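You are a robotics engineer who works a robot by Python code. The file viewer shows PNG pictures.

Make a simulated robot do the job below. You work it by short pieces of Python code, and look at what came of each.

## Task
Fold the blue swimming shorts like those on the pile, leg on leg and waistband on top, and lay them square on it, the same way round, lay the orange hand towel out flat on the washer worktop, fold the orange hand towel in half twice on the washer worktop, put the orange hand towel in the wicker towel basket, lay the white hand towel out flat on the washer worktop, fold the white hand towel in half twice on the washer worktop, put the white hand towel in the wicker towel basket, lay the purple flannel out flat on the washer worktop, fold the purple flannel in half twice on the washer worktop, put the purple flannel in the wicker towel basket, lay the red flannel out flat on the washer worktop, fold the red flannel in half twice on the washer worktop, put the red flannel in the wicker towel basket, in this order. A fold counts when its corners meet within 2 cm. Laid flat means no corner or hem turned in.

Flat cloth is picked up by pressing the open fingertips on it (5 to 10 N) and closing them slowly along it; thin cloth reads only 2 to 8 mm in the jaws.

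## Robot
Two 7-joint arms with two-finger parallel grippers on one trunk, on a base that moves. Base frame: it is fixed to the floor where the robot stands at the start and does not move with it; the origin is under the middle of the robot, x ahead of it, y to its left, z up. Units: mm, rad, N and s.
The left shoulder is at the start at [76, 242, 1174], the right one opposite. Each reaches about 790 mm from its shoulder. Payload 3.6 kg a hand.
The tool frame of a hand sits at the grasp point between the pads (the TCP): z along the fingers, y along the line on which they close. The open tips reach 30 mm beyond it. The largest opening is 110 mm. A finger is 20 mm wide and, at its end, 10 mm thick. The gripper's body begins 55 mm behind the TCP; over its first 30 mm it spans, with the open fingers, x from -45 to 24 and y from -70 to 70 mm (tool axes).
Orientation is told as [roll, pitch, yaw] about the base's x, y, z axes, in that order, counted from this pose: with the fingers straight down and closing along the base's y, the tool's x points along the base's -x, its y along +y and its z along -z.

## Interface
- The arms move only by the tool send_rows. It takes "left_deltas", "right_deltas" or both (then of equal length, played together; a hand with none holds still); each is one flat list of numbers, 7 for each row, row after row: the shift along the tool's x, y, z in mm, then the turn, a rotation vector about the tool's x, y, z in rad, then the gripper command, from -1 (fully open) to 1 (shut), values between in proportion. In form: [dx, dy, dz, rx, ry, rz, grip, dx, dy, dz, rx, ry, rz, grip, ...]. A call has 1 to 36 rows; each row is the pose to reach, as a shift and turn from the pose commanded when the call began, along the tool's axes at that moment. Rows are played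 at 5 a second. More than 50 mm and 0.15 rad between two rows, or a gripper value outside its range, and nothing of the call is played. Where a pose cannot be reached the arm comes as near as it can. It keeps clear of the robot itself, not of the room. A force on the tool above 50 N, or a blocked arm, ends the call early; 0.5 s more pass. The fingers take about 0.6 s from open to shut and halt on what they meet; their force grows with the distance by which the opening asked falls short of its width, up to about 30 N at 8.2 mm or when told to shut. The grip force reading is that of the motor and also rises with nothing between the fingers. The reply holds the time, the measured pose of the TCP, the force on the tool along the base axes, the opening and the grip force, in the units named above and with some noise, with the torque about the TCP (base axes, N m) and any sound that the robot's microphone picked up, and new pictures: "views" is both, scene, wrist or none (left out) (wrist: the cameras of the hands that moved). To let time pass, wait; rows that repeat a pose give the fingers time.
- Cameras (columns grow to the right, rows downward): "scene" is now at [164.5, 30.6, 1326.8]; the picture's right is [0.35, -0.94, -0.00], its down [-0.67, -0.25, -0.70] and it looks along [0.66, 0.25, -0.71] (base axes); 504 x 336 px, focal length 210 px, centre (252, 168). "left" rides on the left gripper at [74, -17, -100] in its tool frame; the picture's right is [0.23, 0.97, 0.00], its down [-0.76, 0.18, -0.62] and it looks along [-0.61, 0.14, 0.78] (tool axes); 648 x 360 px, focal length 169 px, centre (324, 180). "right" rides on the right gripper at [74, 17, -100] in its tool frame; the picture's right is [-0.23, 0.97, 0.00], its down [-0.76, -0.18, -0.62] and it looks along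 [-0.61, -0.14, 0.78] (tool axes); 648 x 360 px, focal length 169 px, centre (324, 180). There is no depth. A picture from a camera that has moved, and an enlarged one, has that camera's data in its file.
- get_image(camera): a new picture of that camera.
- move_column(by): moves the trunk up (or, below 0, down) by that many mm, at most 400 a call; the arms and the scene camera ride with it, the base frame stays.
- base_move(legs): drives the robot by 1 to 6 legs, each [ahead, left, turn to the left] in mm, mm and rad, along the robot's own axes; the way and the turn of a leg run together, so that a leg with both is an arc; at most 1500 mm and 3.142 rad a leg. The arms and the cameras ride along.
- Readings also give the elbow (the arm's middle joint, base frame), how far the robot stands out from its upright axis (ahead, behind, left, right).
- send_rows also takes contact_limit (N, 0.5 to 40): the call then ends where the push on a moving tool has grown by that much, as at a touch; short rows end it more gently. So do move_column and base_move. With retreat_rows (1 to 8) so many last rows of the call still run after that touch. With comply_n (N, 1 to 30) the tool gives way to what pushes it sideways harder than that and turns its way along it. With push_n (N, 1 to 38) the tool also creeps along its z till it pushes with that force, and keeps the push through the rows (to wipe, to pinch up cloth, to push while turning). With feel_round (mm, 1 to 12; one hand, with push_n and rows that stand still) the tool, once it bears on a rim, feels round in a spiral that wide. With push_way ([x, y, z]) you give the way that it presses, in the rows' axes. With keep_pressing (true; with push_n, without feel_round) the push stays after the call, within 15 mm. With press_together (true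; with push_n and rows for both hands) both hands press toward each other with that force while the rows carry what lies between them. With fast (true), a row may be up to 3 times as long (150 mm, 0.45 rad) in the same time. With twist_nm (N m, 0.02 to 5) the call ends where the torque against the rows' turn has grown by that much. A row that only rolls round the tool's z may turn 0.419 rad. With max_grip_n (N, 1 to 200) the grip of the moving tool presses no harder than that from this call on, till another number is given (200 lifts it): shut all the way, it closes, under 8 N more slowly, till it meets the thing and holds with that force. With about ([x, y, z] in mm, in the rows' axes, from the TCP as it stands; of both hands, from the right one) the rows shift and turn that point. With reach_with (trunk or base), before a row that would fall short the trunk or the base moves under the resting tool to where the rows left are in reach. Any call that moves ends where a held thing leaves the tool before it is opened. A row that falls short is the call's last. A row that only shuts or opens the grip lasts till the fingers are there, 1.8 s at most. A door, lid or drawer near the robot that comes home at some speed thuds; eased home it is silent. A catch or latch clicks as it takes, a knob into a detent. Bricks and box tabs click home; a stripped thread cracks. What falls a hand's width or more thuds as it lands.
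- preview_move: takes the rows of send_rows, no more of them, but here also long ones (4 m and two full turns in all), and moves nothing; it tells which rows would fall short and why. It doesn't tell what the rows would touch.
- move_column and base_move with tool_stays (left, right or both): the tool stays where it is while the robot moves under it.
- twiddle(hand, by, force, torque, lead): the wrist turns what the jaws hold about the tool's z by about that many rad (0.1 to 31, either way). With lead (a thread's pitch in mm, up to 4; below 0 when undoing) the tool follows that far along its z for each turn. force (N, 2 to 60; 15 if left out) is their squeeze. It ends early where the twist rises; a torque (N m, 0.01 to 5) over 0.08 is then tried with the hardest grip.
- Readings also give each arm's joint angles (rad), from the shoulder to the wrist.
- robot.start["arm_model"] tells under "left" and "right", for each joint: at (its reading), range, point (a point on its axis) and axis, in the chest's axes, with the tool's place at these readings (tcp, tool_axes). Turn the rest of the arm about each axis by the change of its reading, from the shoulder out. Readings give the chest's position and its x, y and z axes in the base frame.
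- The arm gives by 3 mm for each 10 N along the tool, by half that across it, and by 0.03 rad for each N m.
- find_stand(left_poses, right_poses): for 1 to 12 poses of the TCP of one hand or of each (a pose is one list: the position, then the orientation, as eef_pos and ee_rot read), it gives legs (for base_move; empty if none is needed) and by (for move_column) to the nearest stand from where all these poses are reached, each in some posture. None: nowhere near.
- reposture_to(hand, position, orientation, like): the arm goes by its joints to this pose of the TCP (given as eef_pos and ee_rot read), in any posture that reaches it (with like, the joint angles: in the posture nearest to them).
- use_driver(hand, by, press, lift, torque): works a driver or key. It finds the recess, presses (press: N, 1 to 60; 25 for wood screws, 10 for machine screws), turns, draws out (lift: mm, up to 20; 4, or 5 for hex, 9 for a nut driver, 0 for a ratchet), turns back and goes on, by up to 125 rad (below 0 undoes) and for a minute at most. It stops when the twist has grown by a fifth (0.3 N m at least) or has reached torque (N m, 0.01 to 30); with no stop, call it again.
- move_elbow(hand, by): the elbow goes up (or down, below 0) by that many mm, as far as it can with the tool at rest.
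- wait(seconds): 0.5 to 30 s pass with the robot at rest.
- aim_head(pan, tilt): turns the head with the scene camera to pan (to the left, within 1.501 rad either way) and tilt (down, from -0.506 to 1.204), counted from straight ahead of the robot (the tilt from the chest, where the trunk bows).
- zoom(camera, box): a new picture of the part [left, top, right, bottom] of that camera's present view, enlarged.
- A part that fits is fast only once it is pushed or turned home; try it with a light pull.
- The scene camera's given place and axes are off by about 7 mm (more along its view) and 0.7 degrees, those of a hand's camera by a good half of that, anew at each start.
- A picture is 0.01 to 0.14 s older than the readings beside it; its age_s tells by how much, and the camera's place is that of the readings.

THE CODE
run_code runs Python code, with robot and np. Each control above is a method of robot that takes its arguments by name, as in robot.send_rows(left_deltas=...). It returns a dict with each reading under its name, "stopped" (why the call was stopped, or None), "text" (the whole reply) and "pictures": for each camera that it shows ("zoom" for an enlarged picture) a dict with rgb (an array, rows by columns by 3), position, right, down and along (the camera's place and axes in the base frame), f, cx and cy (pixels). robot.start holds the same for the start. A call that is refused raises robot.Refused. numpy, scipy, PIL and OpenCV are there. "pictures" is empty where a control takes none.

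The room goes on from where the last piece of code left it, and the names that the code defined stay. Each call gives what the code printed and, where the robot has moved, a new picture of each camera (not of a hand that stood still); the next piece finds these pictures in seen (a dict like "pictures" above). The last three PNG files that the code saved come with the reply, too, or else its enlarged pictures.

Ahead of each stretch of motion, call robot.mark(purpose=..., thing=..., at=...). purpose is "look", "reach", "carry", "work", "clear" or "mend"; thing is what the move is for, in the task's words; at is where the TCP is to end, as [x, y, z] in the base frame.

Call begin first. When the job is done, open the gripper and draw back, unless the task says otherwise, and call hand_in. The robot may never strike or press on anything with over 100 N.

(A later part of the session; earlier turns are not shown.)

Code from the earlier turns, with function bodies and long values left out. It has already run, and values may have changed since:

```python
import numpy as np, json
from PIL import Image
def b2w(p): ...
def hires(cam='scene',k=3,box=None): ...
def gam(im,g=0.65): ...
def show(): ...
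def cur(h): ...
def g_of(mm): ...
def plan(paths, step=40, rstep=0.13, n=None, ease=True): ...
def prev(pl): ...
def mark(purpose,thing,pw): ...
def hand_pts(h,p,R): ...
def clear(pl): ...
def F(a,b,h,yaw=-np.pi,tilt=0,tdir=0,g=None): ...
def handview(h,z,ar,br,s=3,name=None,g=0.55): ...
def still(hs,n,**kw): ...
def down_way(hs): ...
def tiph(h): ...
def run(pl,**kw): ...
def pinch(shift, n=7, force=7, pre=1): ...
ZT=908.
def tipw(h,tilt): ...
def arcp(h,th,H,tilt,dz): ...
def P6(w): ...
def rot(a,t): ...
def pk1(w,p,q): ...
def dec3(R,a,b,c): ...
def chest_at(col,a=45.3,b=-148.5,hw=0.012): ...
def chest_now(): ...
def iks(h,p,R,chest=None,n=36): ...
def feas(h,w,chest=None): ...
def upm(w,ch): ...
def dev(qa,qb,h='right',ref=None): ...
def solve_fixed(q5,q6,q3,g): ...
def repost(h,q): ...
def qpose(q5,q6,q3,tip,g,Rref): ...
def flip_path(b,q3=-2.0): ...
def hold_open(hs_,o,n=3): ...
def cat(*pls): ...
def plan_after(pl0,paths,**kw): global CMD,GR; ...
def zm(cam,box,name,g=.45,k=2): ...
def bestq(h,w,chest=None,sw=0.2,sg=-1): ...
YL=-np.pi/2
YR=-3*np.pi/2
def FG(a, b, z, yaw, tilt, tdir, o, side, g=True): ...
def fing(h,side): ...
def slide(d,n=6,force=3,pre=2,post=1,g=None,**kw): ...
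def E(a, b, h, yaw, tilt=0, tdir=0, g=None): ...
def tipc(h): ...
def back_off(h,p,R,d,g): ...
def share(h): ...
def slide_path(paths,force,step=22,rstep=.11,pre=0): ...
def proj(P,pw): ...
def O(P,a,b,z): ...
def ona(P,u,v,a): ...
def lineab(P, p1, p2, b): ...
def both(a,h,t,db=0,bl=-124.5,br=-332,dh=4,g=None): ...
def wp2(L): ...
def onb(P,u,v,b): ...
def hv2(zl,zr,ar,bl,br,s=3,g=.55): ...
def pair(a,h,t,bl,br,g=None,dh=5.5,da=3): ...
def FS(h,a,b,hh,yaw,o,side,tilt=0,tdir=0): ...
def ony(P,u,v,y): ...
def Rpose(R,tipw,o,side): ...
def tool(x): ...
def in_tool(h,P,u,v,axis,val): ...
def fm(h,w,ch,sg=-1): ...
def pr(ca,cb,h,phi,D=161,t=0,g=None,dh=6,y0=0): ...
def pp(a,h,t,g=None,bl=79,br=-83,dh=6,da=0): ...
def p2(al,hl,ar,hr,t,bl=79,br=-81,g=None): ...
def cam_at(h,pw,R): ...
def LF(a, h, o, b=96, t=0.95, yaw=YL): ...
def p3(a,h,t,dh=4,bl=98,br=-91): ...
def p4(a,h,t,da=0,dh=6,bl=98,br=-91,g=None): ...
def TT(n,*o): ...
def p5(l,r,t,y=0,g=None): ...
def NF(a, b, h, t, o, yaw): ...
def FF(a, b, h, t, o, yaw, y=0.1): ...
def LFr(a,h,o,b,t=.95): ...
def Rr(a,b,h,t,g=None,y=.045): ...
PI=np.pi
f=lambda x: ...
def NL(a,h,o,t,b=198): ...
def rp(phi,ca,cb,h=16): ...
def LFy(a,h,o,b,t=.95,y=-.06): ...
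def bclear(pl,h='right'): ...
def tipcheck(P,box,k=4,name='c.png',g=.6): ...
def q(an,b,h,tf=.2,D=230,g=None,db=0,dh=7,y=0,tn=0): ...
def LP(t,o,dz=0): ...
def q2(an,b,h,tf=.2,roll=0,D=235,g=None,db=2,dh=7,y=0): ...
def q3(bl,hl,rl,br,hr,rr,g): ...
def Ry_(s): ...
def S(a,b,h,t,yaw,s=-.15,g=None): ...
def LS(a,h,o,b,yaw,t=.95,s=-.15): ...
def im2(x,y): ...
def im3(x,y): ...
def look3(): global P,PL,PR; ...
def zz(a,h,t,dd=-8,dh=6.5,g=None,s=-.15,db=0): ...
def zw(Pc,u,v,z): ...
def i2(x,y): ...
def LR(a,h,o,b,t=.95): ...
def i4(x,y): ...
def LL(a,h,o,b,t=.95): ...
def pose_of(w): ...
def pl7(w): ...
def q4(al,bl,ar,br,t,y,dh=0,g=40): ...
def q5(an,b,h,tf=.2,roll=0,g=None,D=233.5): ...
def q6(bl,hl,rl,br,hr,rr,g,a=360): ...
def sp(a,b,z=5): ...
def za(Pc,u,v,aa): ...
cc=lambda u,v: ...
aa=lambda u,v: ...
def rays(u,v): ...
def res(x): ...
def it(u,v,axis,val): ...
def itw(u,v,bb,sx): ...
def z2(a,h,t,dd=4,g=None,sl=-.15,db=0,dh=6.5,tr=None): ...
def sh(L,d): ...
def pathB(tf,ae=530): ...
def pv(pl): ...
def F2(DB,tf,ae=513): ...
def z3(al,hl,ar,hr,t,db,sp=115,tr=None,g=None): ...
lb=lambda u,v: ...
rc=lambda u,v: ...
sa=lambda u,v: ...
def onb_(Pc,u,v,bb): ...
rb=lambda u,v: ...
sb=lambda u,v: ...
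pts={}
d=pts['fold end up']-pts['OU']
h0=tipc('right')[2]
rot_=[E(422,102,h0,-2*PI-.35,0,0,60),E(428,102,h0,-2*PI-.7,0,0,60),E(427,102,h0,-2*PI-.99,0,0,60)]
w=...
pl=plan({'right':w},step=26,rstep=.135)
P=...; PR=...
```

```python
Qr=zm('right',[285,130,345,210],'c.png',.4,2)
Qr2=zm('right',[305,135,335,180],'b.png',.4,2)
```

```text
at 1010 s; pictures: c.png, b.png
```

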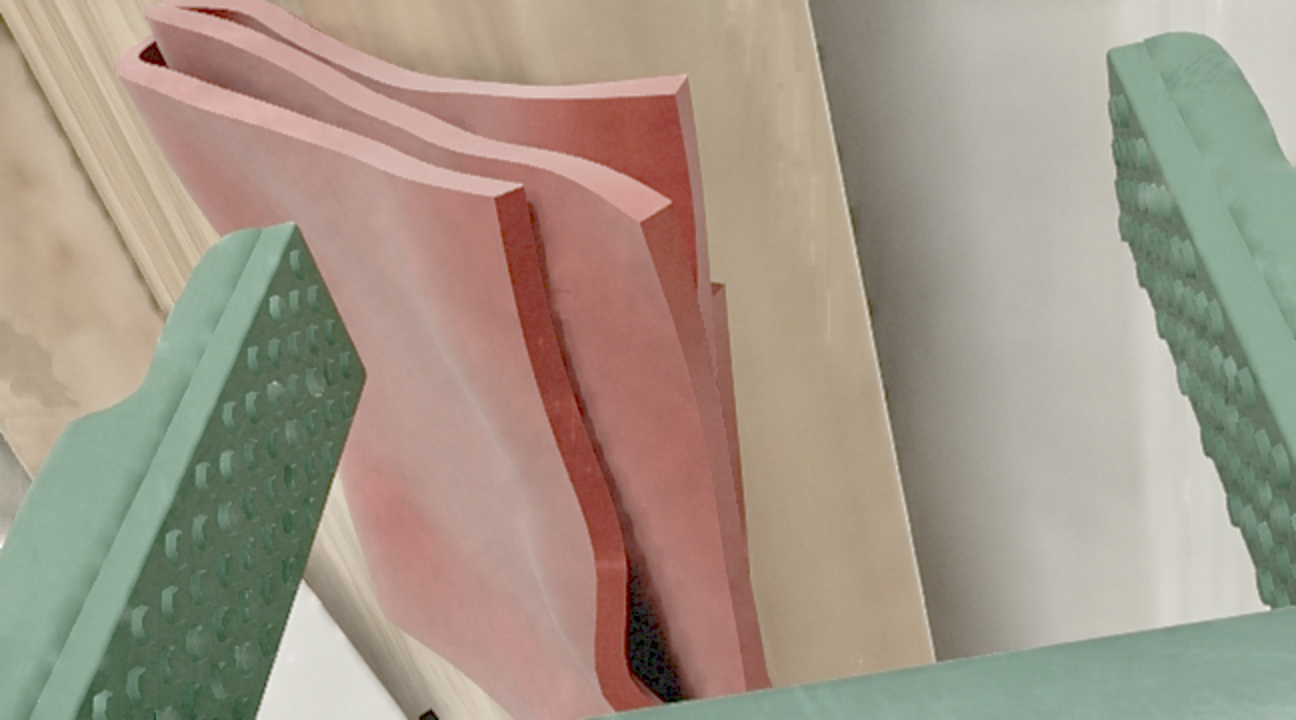

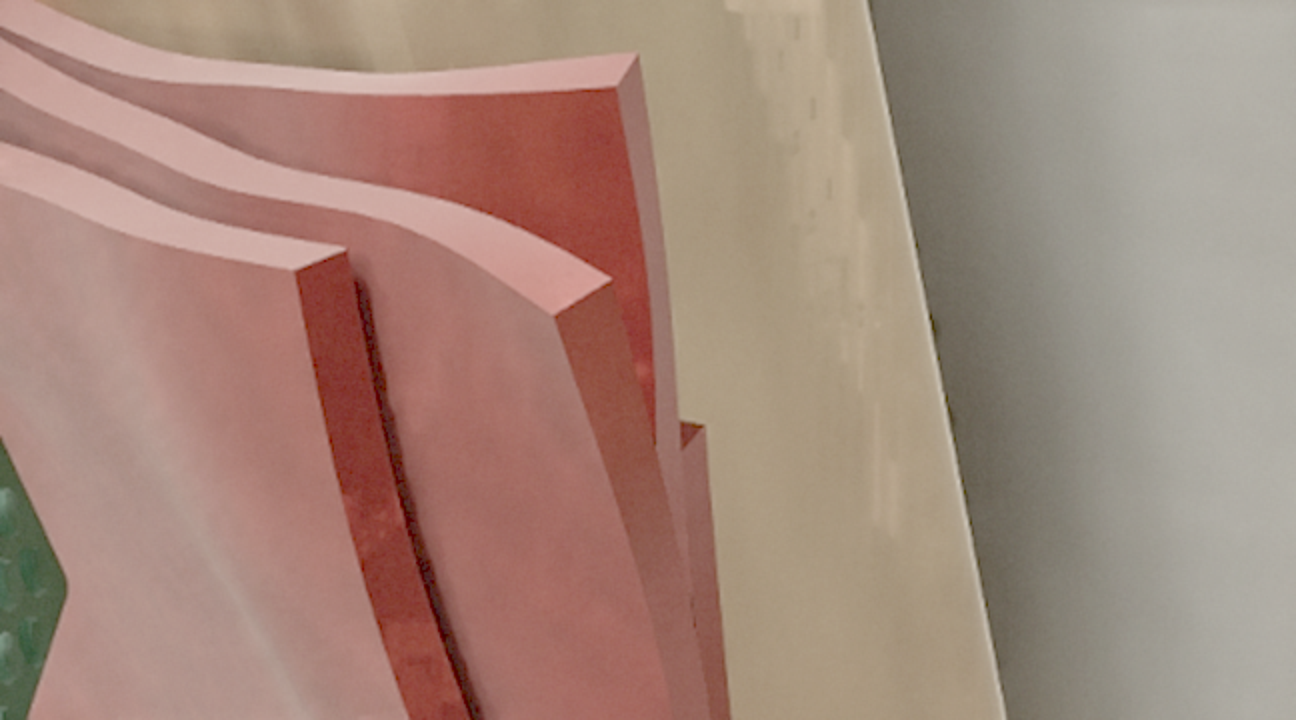

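```python
cT=TT('T',(Qr2,617,88),(P,*sb(831,656)));cI=TT('IU',(Qr2,555,316),(P,*sb(817,678)));cO=TT('OU',(Qr2,295,271),(P,*sb(812,608)))
print('T lower edge on b',onb_(Qr2,638,53,cT[1]-1))
for hh in(-10,-6,-2,2): print('B',zw(Qr2,705,425,hh))
for n,uv,h in[('lower fold end',(391,612),12),('upper fold end',(409,645),28),('loop L',(412,255),25),('loop R',(752,245),25)]: print(n,zw(P,*sb(*uv),h))
print('table edge low line',[za(Qr2,*uv,386) for uv in[(868,0),(1003,715)]])
```

```text
T [367.3  29.1   0.4] [1.4 1.4]
IU [357.3  36.1  12.8] [2.3 2.3]
OU [376.6  36.   20.1] [2.6 2.6]
T lower edge on b [371.2  28.1  -2.8]
B [389.8  67.4 -10. ]
B [382.   62.1  -6. ]
B [374.1  56.8  -2. ]
B [366.4  51.5   2. ]
lower fold end [375.9 176.8  12. ]
upper fold end [360.5 170.   28. ]
loop L [498.2 172.6  25. ]
loop R [502.8  45.5  25. ]
table edge low line [array([386. ,  40. , -29.8]), array([386. , 106.7, -28.7])]
at 1010 s; pictures: none, as the robot has not moved
```

```python
bq=40
w=[LR(350,-28,70,bq),LR(379,-24,60,bq),LR(380,-6,56,bq,.92),LR(381,9,50,bq,.86),LR(389,20,44,bq,.8)]
pl=plan({'right':w},step=11,rstep=.06)
if pv(pl):
    mark('mend','red flannel',w[-1]['p'])
    run(pl);show();print(fing('right',1)-[0,0,ZT])
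    P=hires('scene',3);gam(P['rgb'][600:1000,600:950],.55).resize((1050,1200),Image.BICUBIC).save('a.png')
    Qr=zm('right',[260,100,400,210],'c.png',.4,2)
```

```text
11 rows: every row is in reach | clearances {}
t 1013.2 stopped None base [4.69850e+01 1.49909e+02 1.00000e-03] chest [  56.  150. 1426.] pitch 0.018 travel [-539.0, 224.0]
left [ 382.8  335.5 1027.7] z [ 0.56 -0.15 -0.82] y [ 0.82 -0.    0.57] F [ 0.4 -0.2  0. ] open 43.0 gf 0.0 elb [ 216.  630. 1279.] q [0.803, 0.956, -1.677, 2.232, 0.466, -1.316, 0.4]
right [383.   40.4 964. ] z [ 0.72 -0.   -0.69] y [-0.69 -0.01 -0.72] F [ 1.1 -0.1  0.6] open 43.1 gf 0.1 elb [ 307. -201. 1244.] q [0.976, 0.436, -2.155, 1.915, 0.445, -1.768, 1.082]
[389.7  40.3  19.7]
at 1013 s; pictures: scene, right, a.png, c.png
```

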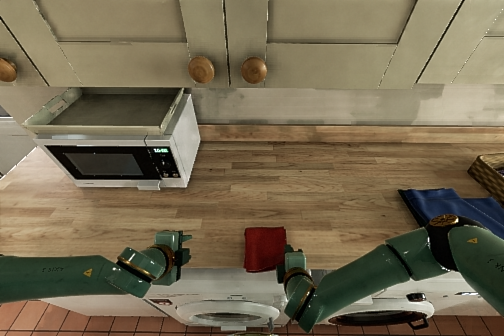

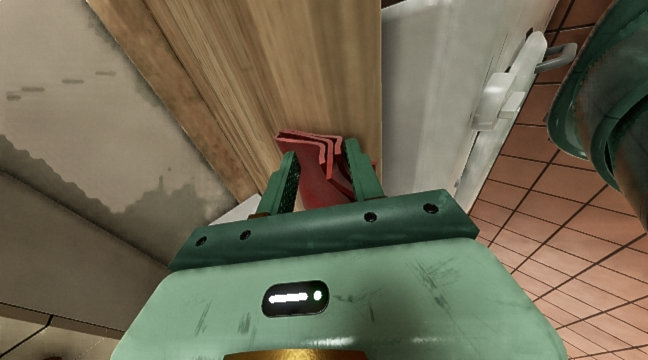

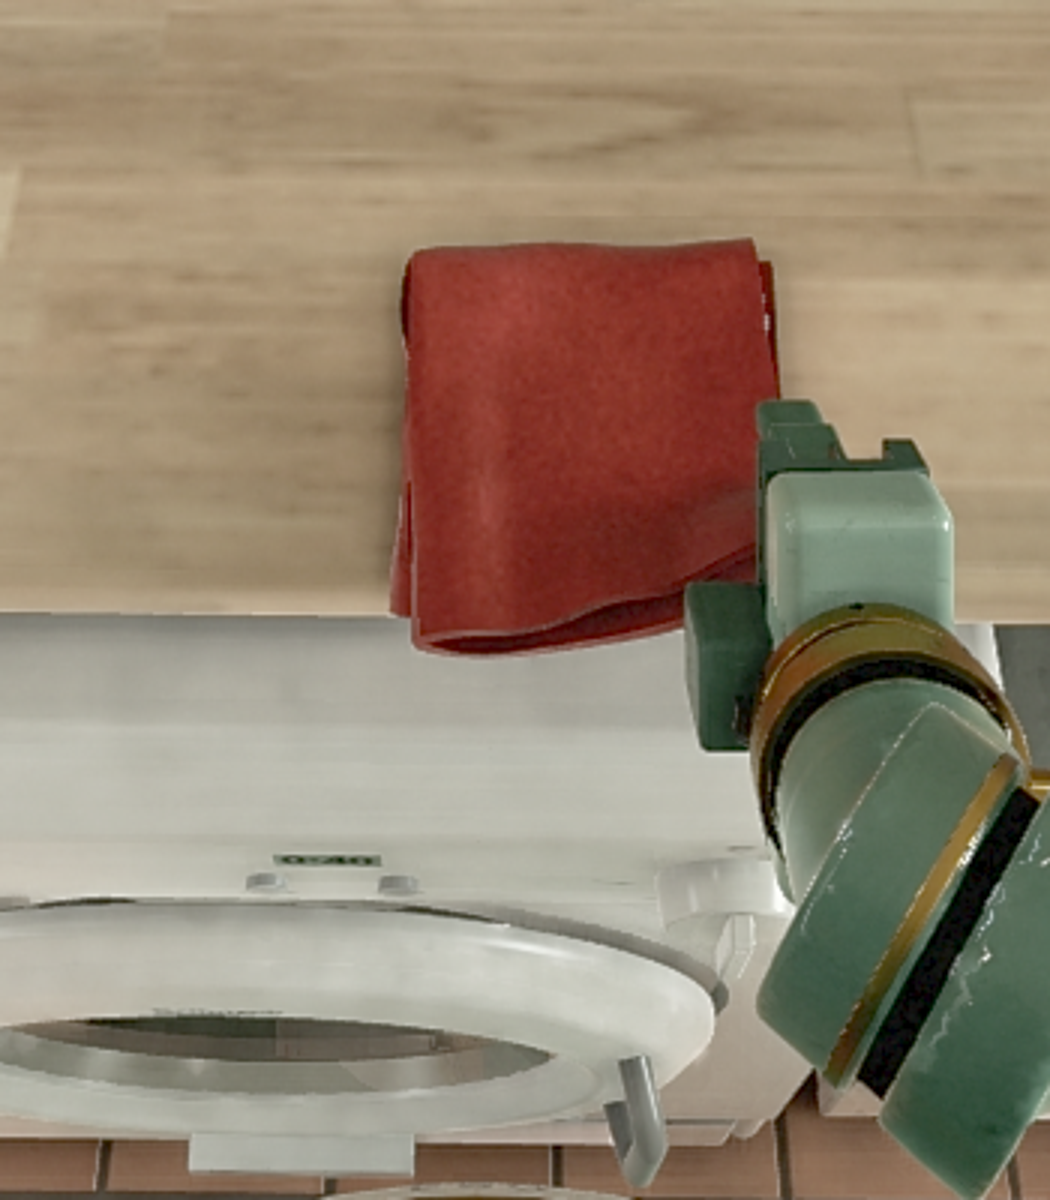

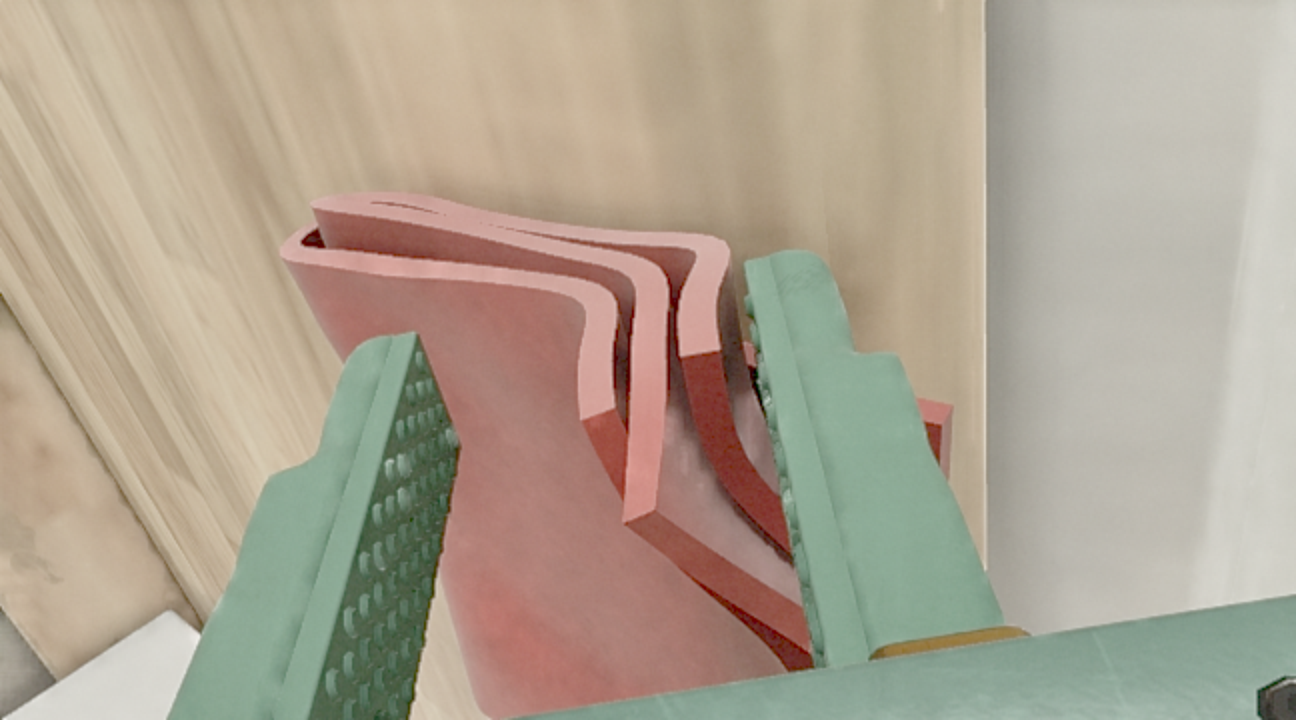

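```python
show()
print(fing('right',1),fing('right',-1))
PR=hires('right',2);gam(PR['rgb'],.5).save('a.png')
Z1=zm('right',[250,80,410,220],'b.png',.45,2)
P=hires('scene',3);gam(P['rgb'][600:1000,600:950],.55).resize((1050,1200),Image.BICUBIC).save('c.png')
```

```text
t 1013.2 stopped None base [4.69850e+01 1.49909e+02 1.00000e-03] chest [  56.  150. 1426.] pitch 0.018 travel [-539.0, 224.0]
left [ 382.8  335.5 1027.7] z [ 0.56 -0.15 -0.82] y [ 0.82 -0.    0.57] F [ 0.4 -0.2  0. ] open 43.0 gf 0.0 elb [ 216.  630. 1279.] q [0.803, 0.956, -1.677, 2.232, 0.466, -1.316, 0.4]
right [383.   40.4 964. ] z [ 0.72 -0.   -0.69] y [-0.69 -0.01 -0.72] F [ 1.1 -0.1  0.6] open 43.1 gf 0.1 elb [ 307. -201. 1244.] q [0.976, 0.436, -2.155, 1.915, 0.445, -1.768, 1.082]
[389.7  40.3 927.7] [419.6  40.6 958.7]
at 1013 s; pictures: a.png, b.png, c.png
```

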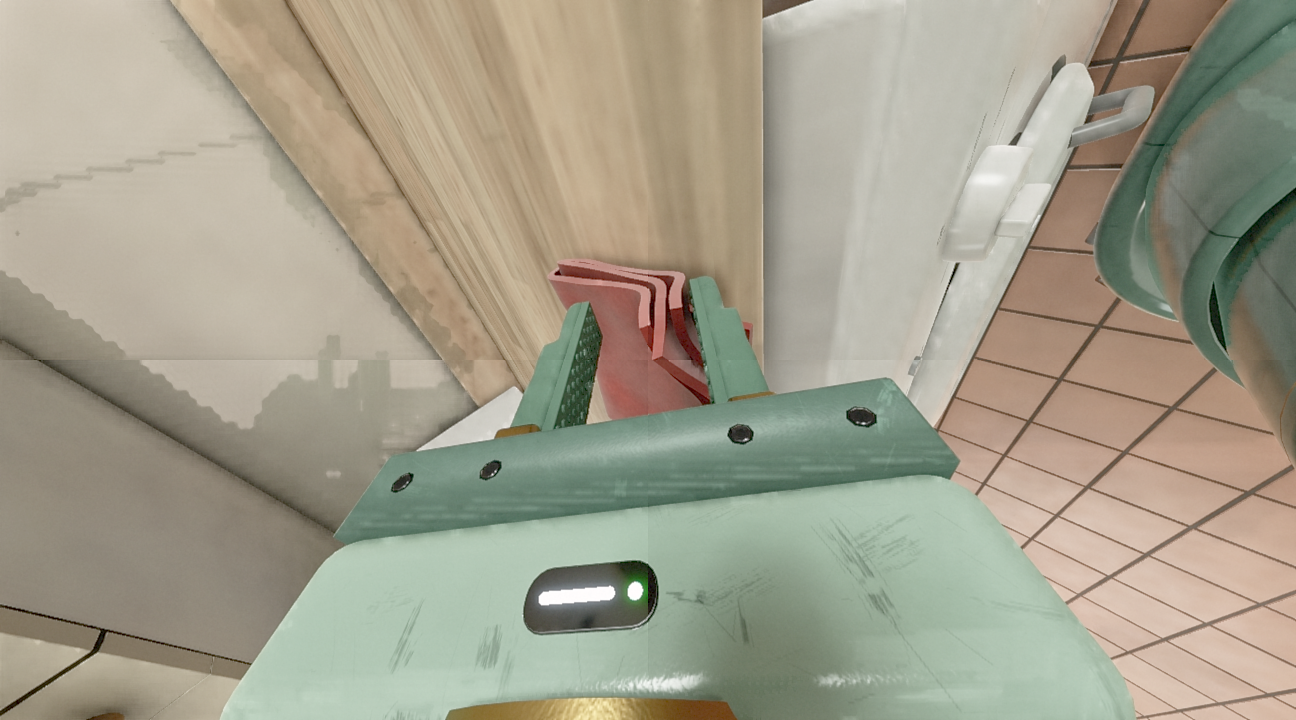

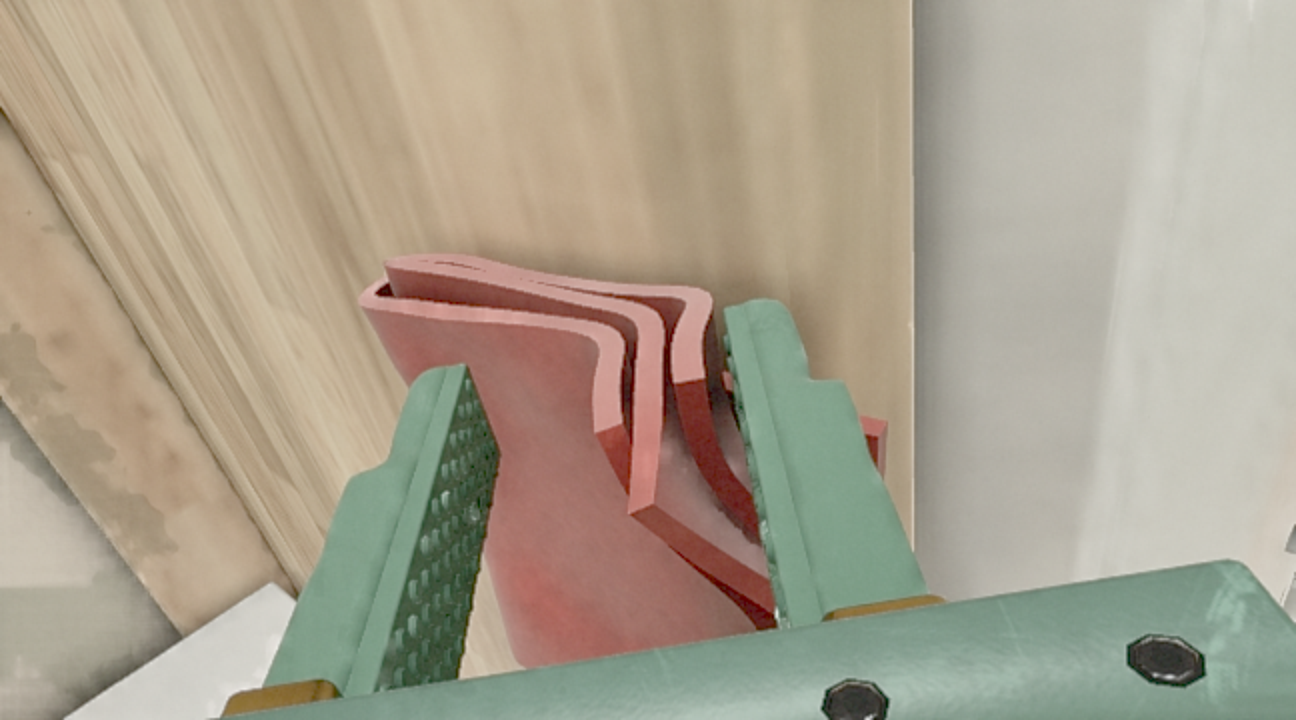

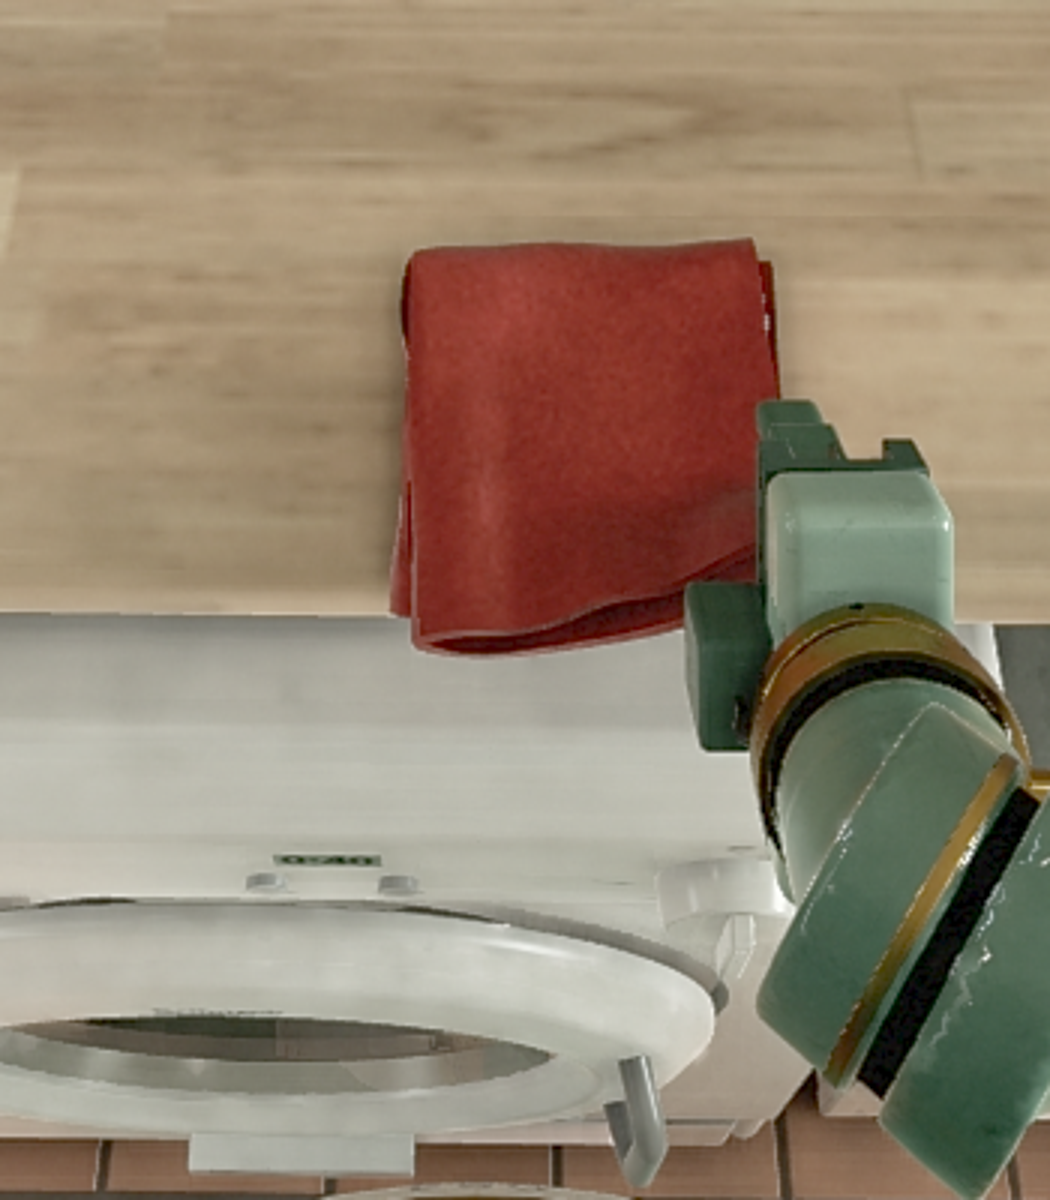

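```python
p,R=cur('right')
def tool_on_x(Z,u,v,x,h='right'):
    p,R=cur(h)
    d=np.array(Z['right'])*(u-Z['cx'])/Z['f']+np.array(Z['down'])*(v-Z['cy'])/Z['f']+np.array(Z['along'])
    o=R.T@(np.array(Z['position'])-p);d=R.T@d
    return (o+d*(x-o[0])/d[0]).round(1)
for n,(u,v) in dict(padtip=(727,308),uppad=(467,366),T=(688,381),IU=(641,511),OU=(607,429),Tb=(695,296),IUb=(645,320),OUb=(606,338)).items():
    print(n,[tool_on_x(Z1,u,v,x) for x in(5,10,15)])
```

```text
padtip [array([ 5. , 20.2, 42.7]), array([10. , 20. , 32.5]), array([15. , 19.7, 22.2])]
uppad [array([  5. , -27.6,  41.7]), array([ 10. , -24.4,  31.5]), array([ 15. , -21.3,  21.4])]
T [array([ 5. , 11.9, 20.6]), array([10. , 12.2, 11.9]), array([15. , 12.5,  3.3])]
IU [array([  5. ,   3.6, -10. ]), array([ 10. ,   4.5, -16.4]), array([ 15. ,   5.5, -22.9])]
OU [array([ 5. , -1.1, 11.3]), array([10. ,  0.1,  3.3]), array([15. ,  1.4, -4.6])]
Tb [array([ 5. , 15.1, 50.2]), array([10. , 15.2, 39.5]), array([15. , 15.3, 28.7])]
IUb [array([ 5. ,  5.6, 44.9]), array([10. ,  6.4, 34.5]), array([15. ,  7.2, 24.1])]
OUb [array([ 5. , -1.6, 41.1]), array([10. , -0.3, 31. ]), array([15. ,  1. , 20.8])]
at 1013 s; pictures: none, as the robot has not moved
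```

```python
mark('mend','red flannel',np.array([378,40,ZT+45]))
w1=LR(389,20,24,40,.8);w2=LR(389,20,7,40,.8);w2['g']=g_of(0)
pl=plan({'right':[w1,w2]},n=6,ease=False)
pl['right']+= [pl['right'][-1]]*2
if pv(pl):
    r=run(pl);show();print(fing('right',1))
    Z1=zm('right',[250,80,410,220],'b.png',.45,2)
```

```text
8 rows: every row is in reach | clearances {}
t 1014.9 stopped None base [4.69850e+01 1.49909e+02 1.00000e-03] chest [  56.  150. 1426.] pitch 0.018 travel [-539.0, 224.0]
left [ 382.8  335.5 1027.7] z [ 0.56 -0.15 -0.82] y [ 0.82 -0.    0.57] F [ 0.6 -0.1  0. ] open 43.0 gf 0.1 elb [ 216.  630. 1279.] q [0.803, 0.956, -1.677, 2.232, 0.466, -1.316, 0.4]
right [370.4  39.9 951.3] z [ 0.72 -0.   -0.69] y [-0.69 -0.   -0.72] F [ 2.  -0.1  2.6] open 7.5 gf 27.6 elb [ 299. -199. 1233.] q [0.93, 0.429, -2.164, 1.89, 0.41, -1.778, 1.105]
[389.4  39.9 927.8]
at 1015 s; pictures: scene, right, b.png
```

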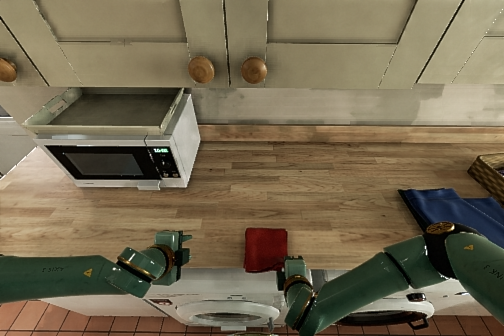

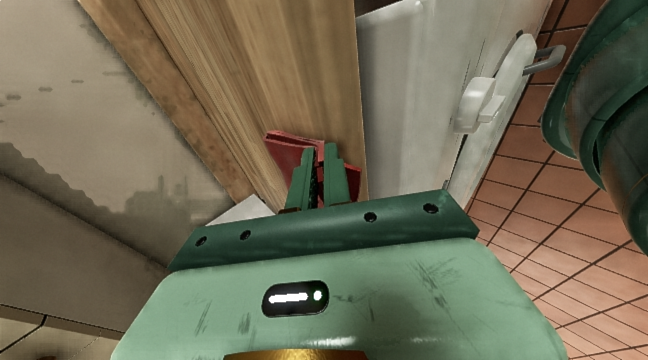

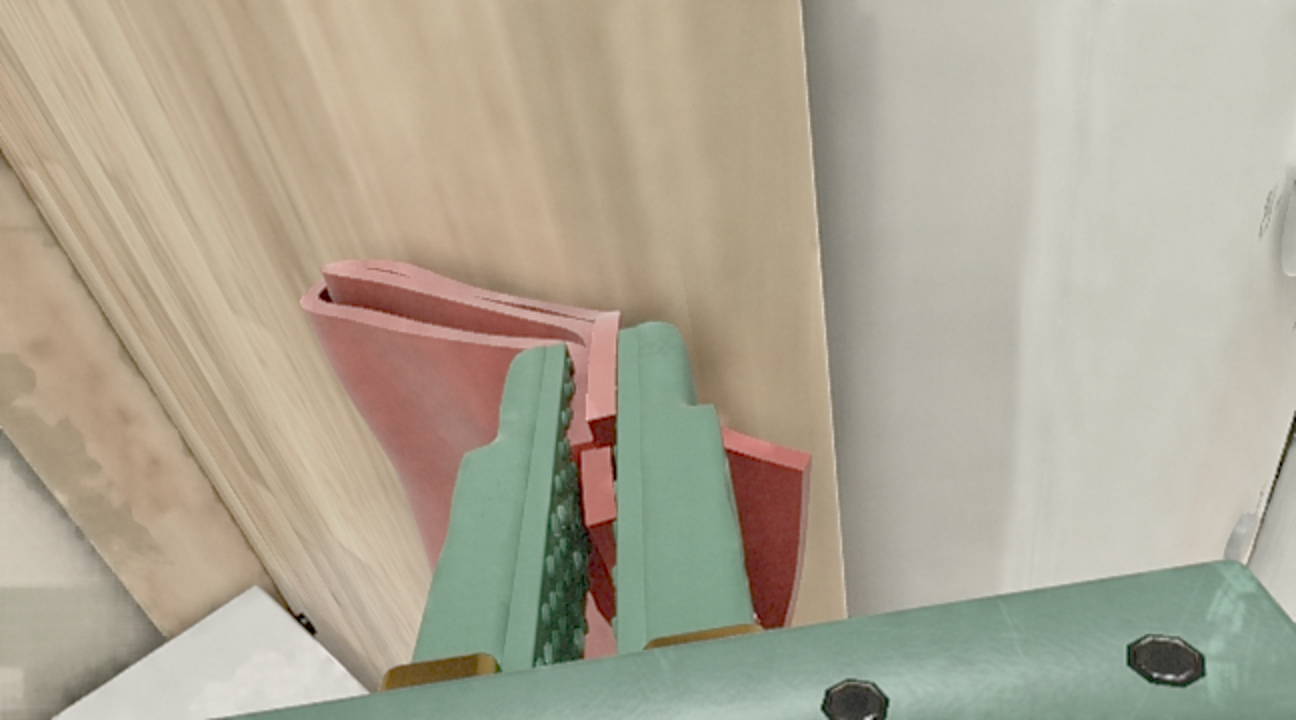

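```python
print('B',[zw(Z1,808,461,z) for z in(0,3,6)])
print('edge',zw(Z1,829,400,0),zw(Z1,843,600,0),zw(Z1,812,150,0),zw(Z1,829,400,3))
print('Bedge',zw(Z1,724,433,3),zw(Z1,795,620,3))
for n,(u,v) in dict(padtip=(618,330),T=(600,418),IU=(598,524),OU=(580,445)).items():
    print(n,[tool_on_x(Z1,u,v,x) for x in(5,10,15)])
P=hires('scene',3);gam(P['rgb'][600:1000,600:950],.55).resize((1050,1200),Image.BICUBIC).save('c.png')
PL=hires('left',2);gam(PL['rgb'],.5).save('a.png')
```

```text
B [array([372.4,  62.6,   0. ]), array([369.9,  59.7,   3. ]), array([367.3,  56.8,   6. ])]
edge [366.4  47.7   0. ] [367.5  96.    0. ] [365.5   6.3   0. ] [364.1  45.3   3. ]
Bedge [389.6  60.1   3. ] [378.4 105.6   3. ]
padtip [array([ 5. ,  0.6, 43. ]), array([10. ,  1.7, 32.7]), array([15. ,  2.8, 22.5])]
T [array([ 5. , -2.3, 14.7]), array([10. , -1. ,  6.5]), array([15. ,  0.4, -1.8])]
IU [array([  5. ,  -2.2, -11.2]), array([ 10. ,  -0.9, -17.5]), array([ 15. ,   0.5, -23.9])]
OU [array([ 5. , -5.3,  8.3]), array([10. , -3.7,  0.5]), array([15. , -2.2, -7.3])]
at 1015 s; pictures: c.png, a.png
```

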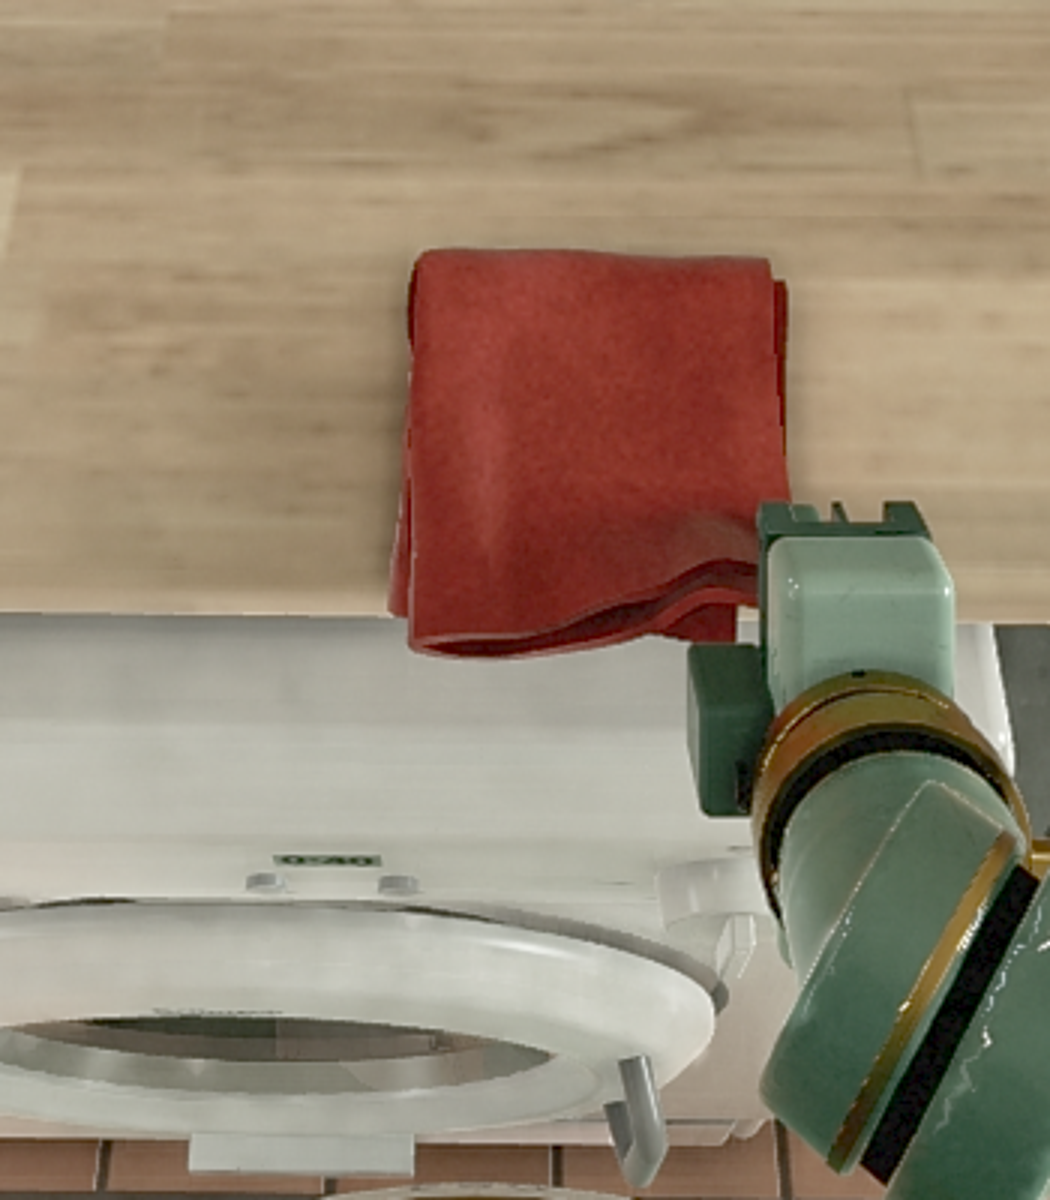

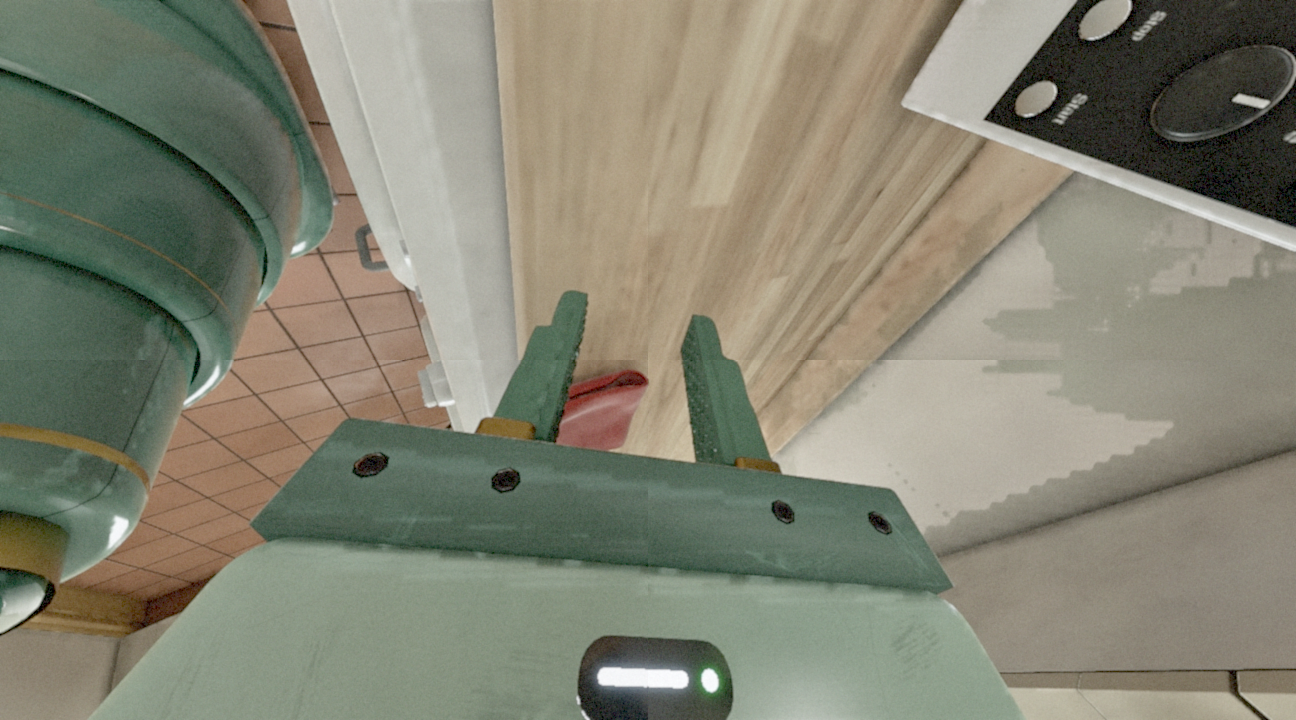

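```python
print(tipc('right'),zw(P,*sb(737,641),1))
mark('mend','red flannel',np.array([378,68,ZT+45]))
wp=[Rr(399,50,48,.85,y=-.03),Rr(414,74,74,.92,y=-.10),Rr(413,88,58,1.0,y=-.16),Rr(405,78,36,1.1,y=-.16),Rr(402,69,27,1.15,y=-.14)]
pl=plan({'right':wp},step=16,rstep=.08)
if pv(pl):
    r=run(pl);show();print(tipc('right'))
    Z1=zm('right',[250,80,410,220],'b.png',.45,2)
    P=hires('scene',3);gam(P['rgb'][600:1000,600:950],.55).resize((1050,1200),Image.BICUBIC).save('c.png')
```

```text
[392.   39.9  22.5] [371.   61.2   1. ]
10 rows: every row is in reach | clearances {}
t 1017.3 stopped None base [4.69850e+01 1.49909e+02 1.00000e-03] chest [  56.  150. 1425.] pitch 0.018 travel [-539.0, 224.0]
left [ 382.9  335.5 1027.7] z [ 0.56 -0.15 -0.82] y [ 0.82 -0.    0.57] F [ 0.5 -0.1  0. ] open 43.0 gf 0.1 elb [ 216.  630. 1279.] q [0.803, 0.956, -1.677, 2.232, 0.466, -1.316, 0.4]
right [374.9  72.7 947.1] z [ 0.9  -0.12 -0.41] y [-0.4   0.06 -0.91] F [0.9 0.3 1.4] open 7.3 gf 26.8 elb [ 261. -143. 1178.] q [0.705, 0.246, -2.084, 1.599, 0.295, -2.149, 1.36]
[402.1  69.   26.8]
at 1017 s; pictures: scene, right, b.png, c.png
```

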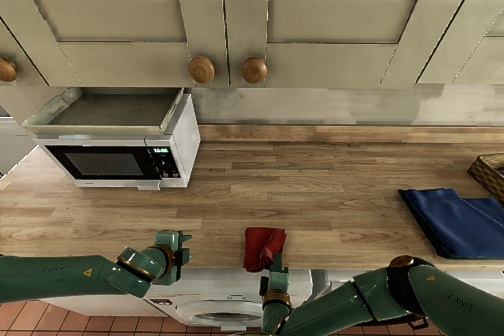

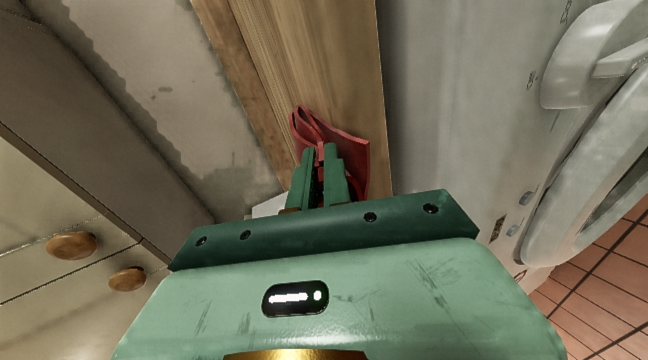

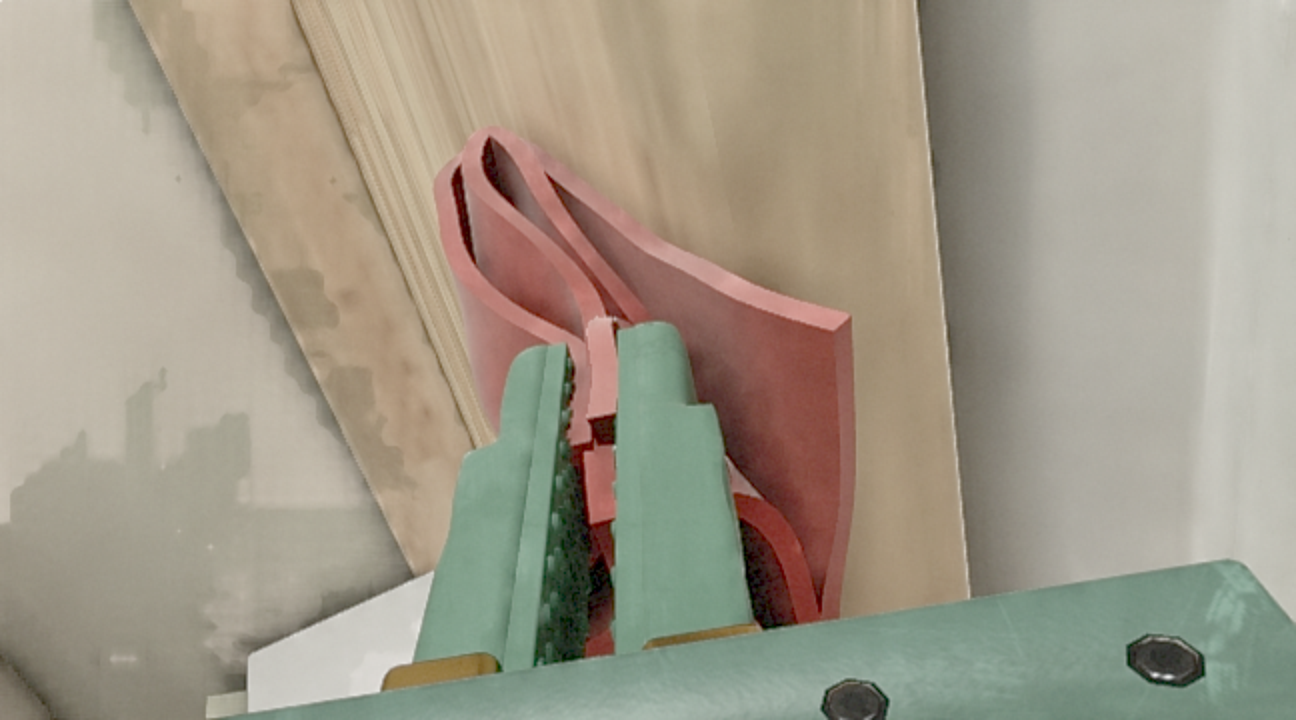

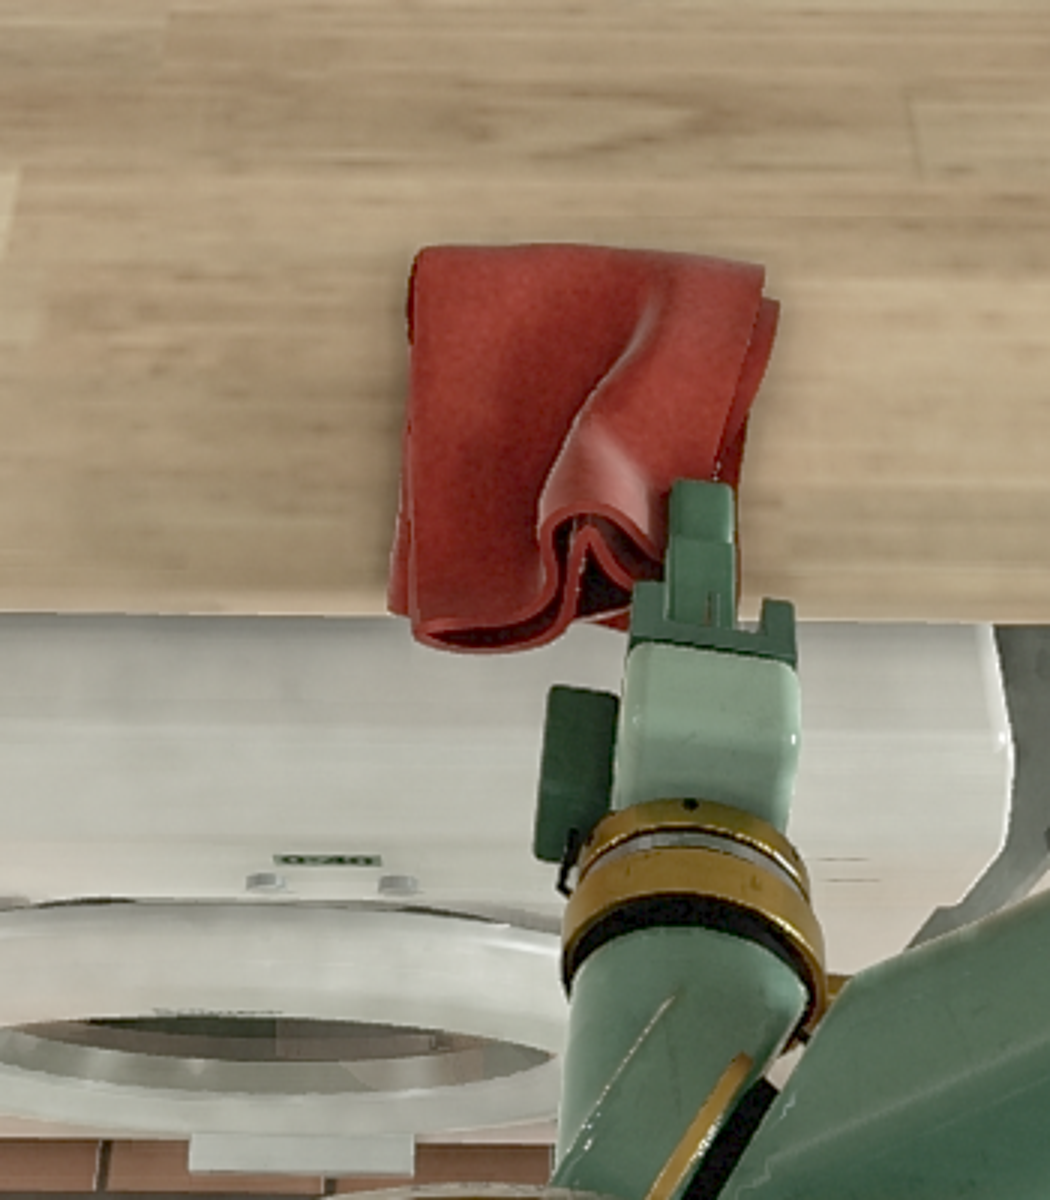

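```python
print('B',[zw(Z1,843,322,z) for z in(0,3,6)])
print('Bedge right',zw(Z1,740,285,4),zw(Z1,650,243,4),'near',zw(Z1,848,450,3),zw(Z1,832,600,3))
p,R=cur('right')
for n,(x,z) in dict(T=(13,1.5-2.7),IU=(6,-12.2-2.7),OU=(7.5,4.4-2.7)).items(): print(n,(b2w(p+R@np.array([x,0,z]))-[0,0,ZT]).round(1))
for n,(u,v,h) in dict(ruck_near=(585,505,55),ruck_mid=(620,360,40),ruck_far=(660,280,28),farR=(765,268,18),farRin=(779,302,14),V=(420,248,18),upfold=(415,632,18),loop=(392,612,8),Rmid=(720,460,24)).items(): print(n,zw(P,*sb(u,v),h))
```

```text
B [array([372.9,  60.9,   0. ]), array([368. ,  58.6,   3. ]), array([363.1,  56.4,   6. ])]
Bedge right [394.8  57.6   4. ] [429.9  55.1   4. ] near [372.4  80.6   3. ] [387.3 119.4   3. ]
T [372.1  59.9  39.6]
IU [360.6  68.6  45.2]
OU [375.4  65.   38.4]
ruck_near [394.5 113.4  55. ]
ruck_mid [450.4  98.4  40. ]
ruck_far [486.8  81.1  28. ]
farR [497.   40.4  18. ]
farRin [485.4  36.   14. ]
V [504.6 169.7  18. ]
upfold [367.6 168.4  18. ]
loop [377.2 176.5   8. ]
Rmid [422.   64.4  24. ]
at 1017 s; pictures: none, as the robot has not moved
```

```python
mark('mend','red flannel',np.array([442,78,ZT+52]))
wl=[S(428,215,100,.3,YL,-.35,20),S(443,100,84,0,YL,-.6,0),S(443,64,52,-.08,YL,-.62,0),S(443,61,36,-.08,YL,-.62,0)]
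wr=[Rr(402.5,67,26.5,1.17,y=-.14),Rr(403,64,26,1.2,y=-.14),Rr(404,62,25,1.22,y=-.14),Rr(404,62,25,1.22,y=-.14)]
pl=plan({'left':wl,'right':wr},step=34,rstep=.11)
print(pv(pl))
```

```text
11 rows: every row is in reach | clearances {'hands': 17}
True
at 1017 s; pictures: scene
```

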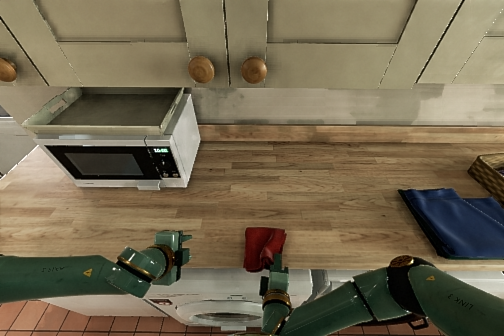

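```python
def LRy(a,h,o,b,t,y):
    # right hand, pose from the LOWER fingertip, with yaw y
    return E(a+o/2*np.cos(t)*np.cos(y),b+o/2*np.cos(t)*np.sin(y),h+o/2*np.sin(t),YR+y,t,y,o)
Lp=S(420,61,27,-.08,YL,-.62,0)
wr2=[Rr(381,62,25,1.22,y=-.14),LRy(352,22,36,67,1.3,-.14),LRy(326,8,56,73,1.35,-.12),LRy(328,-28,66,76,1.35,-.1),LRy(378,-28,66,72,1.35,-.1),LRy(379,4,45,72,1.35,-.1),LRy(379,4,10,72,1.35,-.1)]
pl2=plan({'left':wl+[Lp]*len(wr2),'right':wr+wr2},step=44,rstep=.13)
print(len(pl2['left']),pv(pl2))
for A,B in zip(pl2['left'],pl2['right']):
    m=min((np.linalg.norm(c-c2)-r-r2,i,j) for i,(c,r) in enumerate(hand_pts('left',*A[:2])) for j,(c2,r2) in enumerate(hand_pts('right',*B[:2])))
    print((b2w(B[0])-[0,0,ZT]).round(),np.round(m),end=' ; ')
```

```text
14 rows: right hand would fall short: row 10, 11 (row 10: the arm would meet the robot's body; short by 8.0 mm and 0.017 rad; another posture of the arm reaches the last pose | clearances {'hands': 19}
14 False
[375.  72.  39.] [166.   6.   2.] ; [375.  72.  39.] [147.   6.   4.] ; [375.  71.  38.] [126.   6.   7.] ; [375.  70.  38.] [101.   6.   7.] ; [375.  70.  38.] [80.  6.  7.] ; [375.  69.  37.] [61.  6.  6.] ; [376.  67.  36.] [41.  6.  6.] ; [376.  66.  35.] [19.  6.  6.] ; [345.  67.  38.] [26.  6.  6.] ; [304.  76.  43.] [67. 10.  5.] ; [308.  78.  11.] [73. 10.  6.] ; [355.  74.  11.] [30.  6.  6.] ; [354.  74.  32.] [25.  6.  6.] ; [351.  75.  15.] [32.  6.  6.] ;
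at 1017 s; pictures: scene
```

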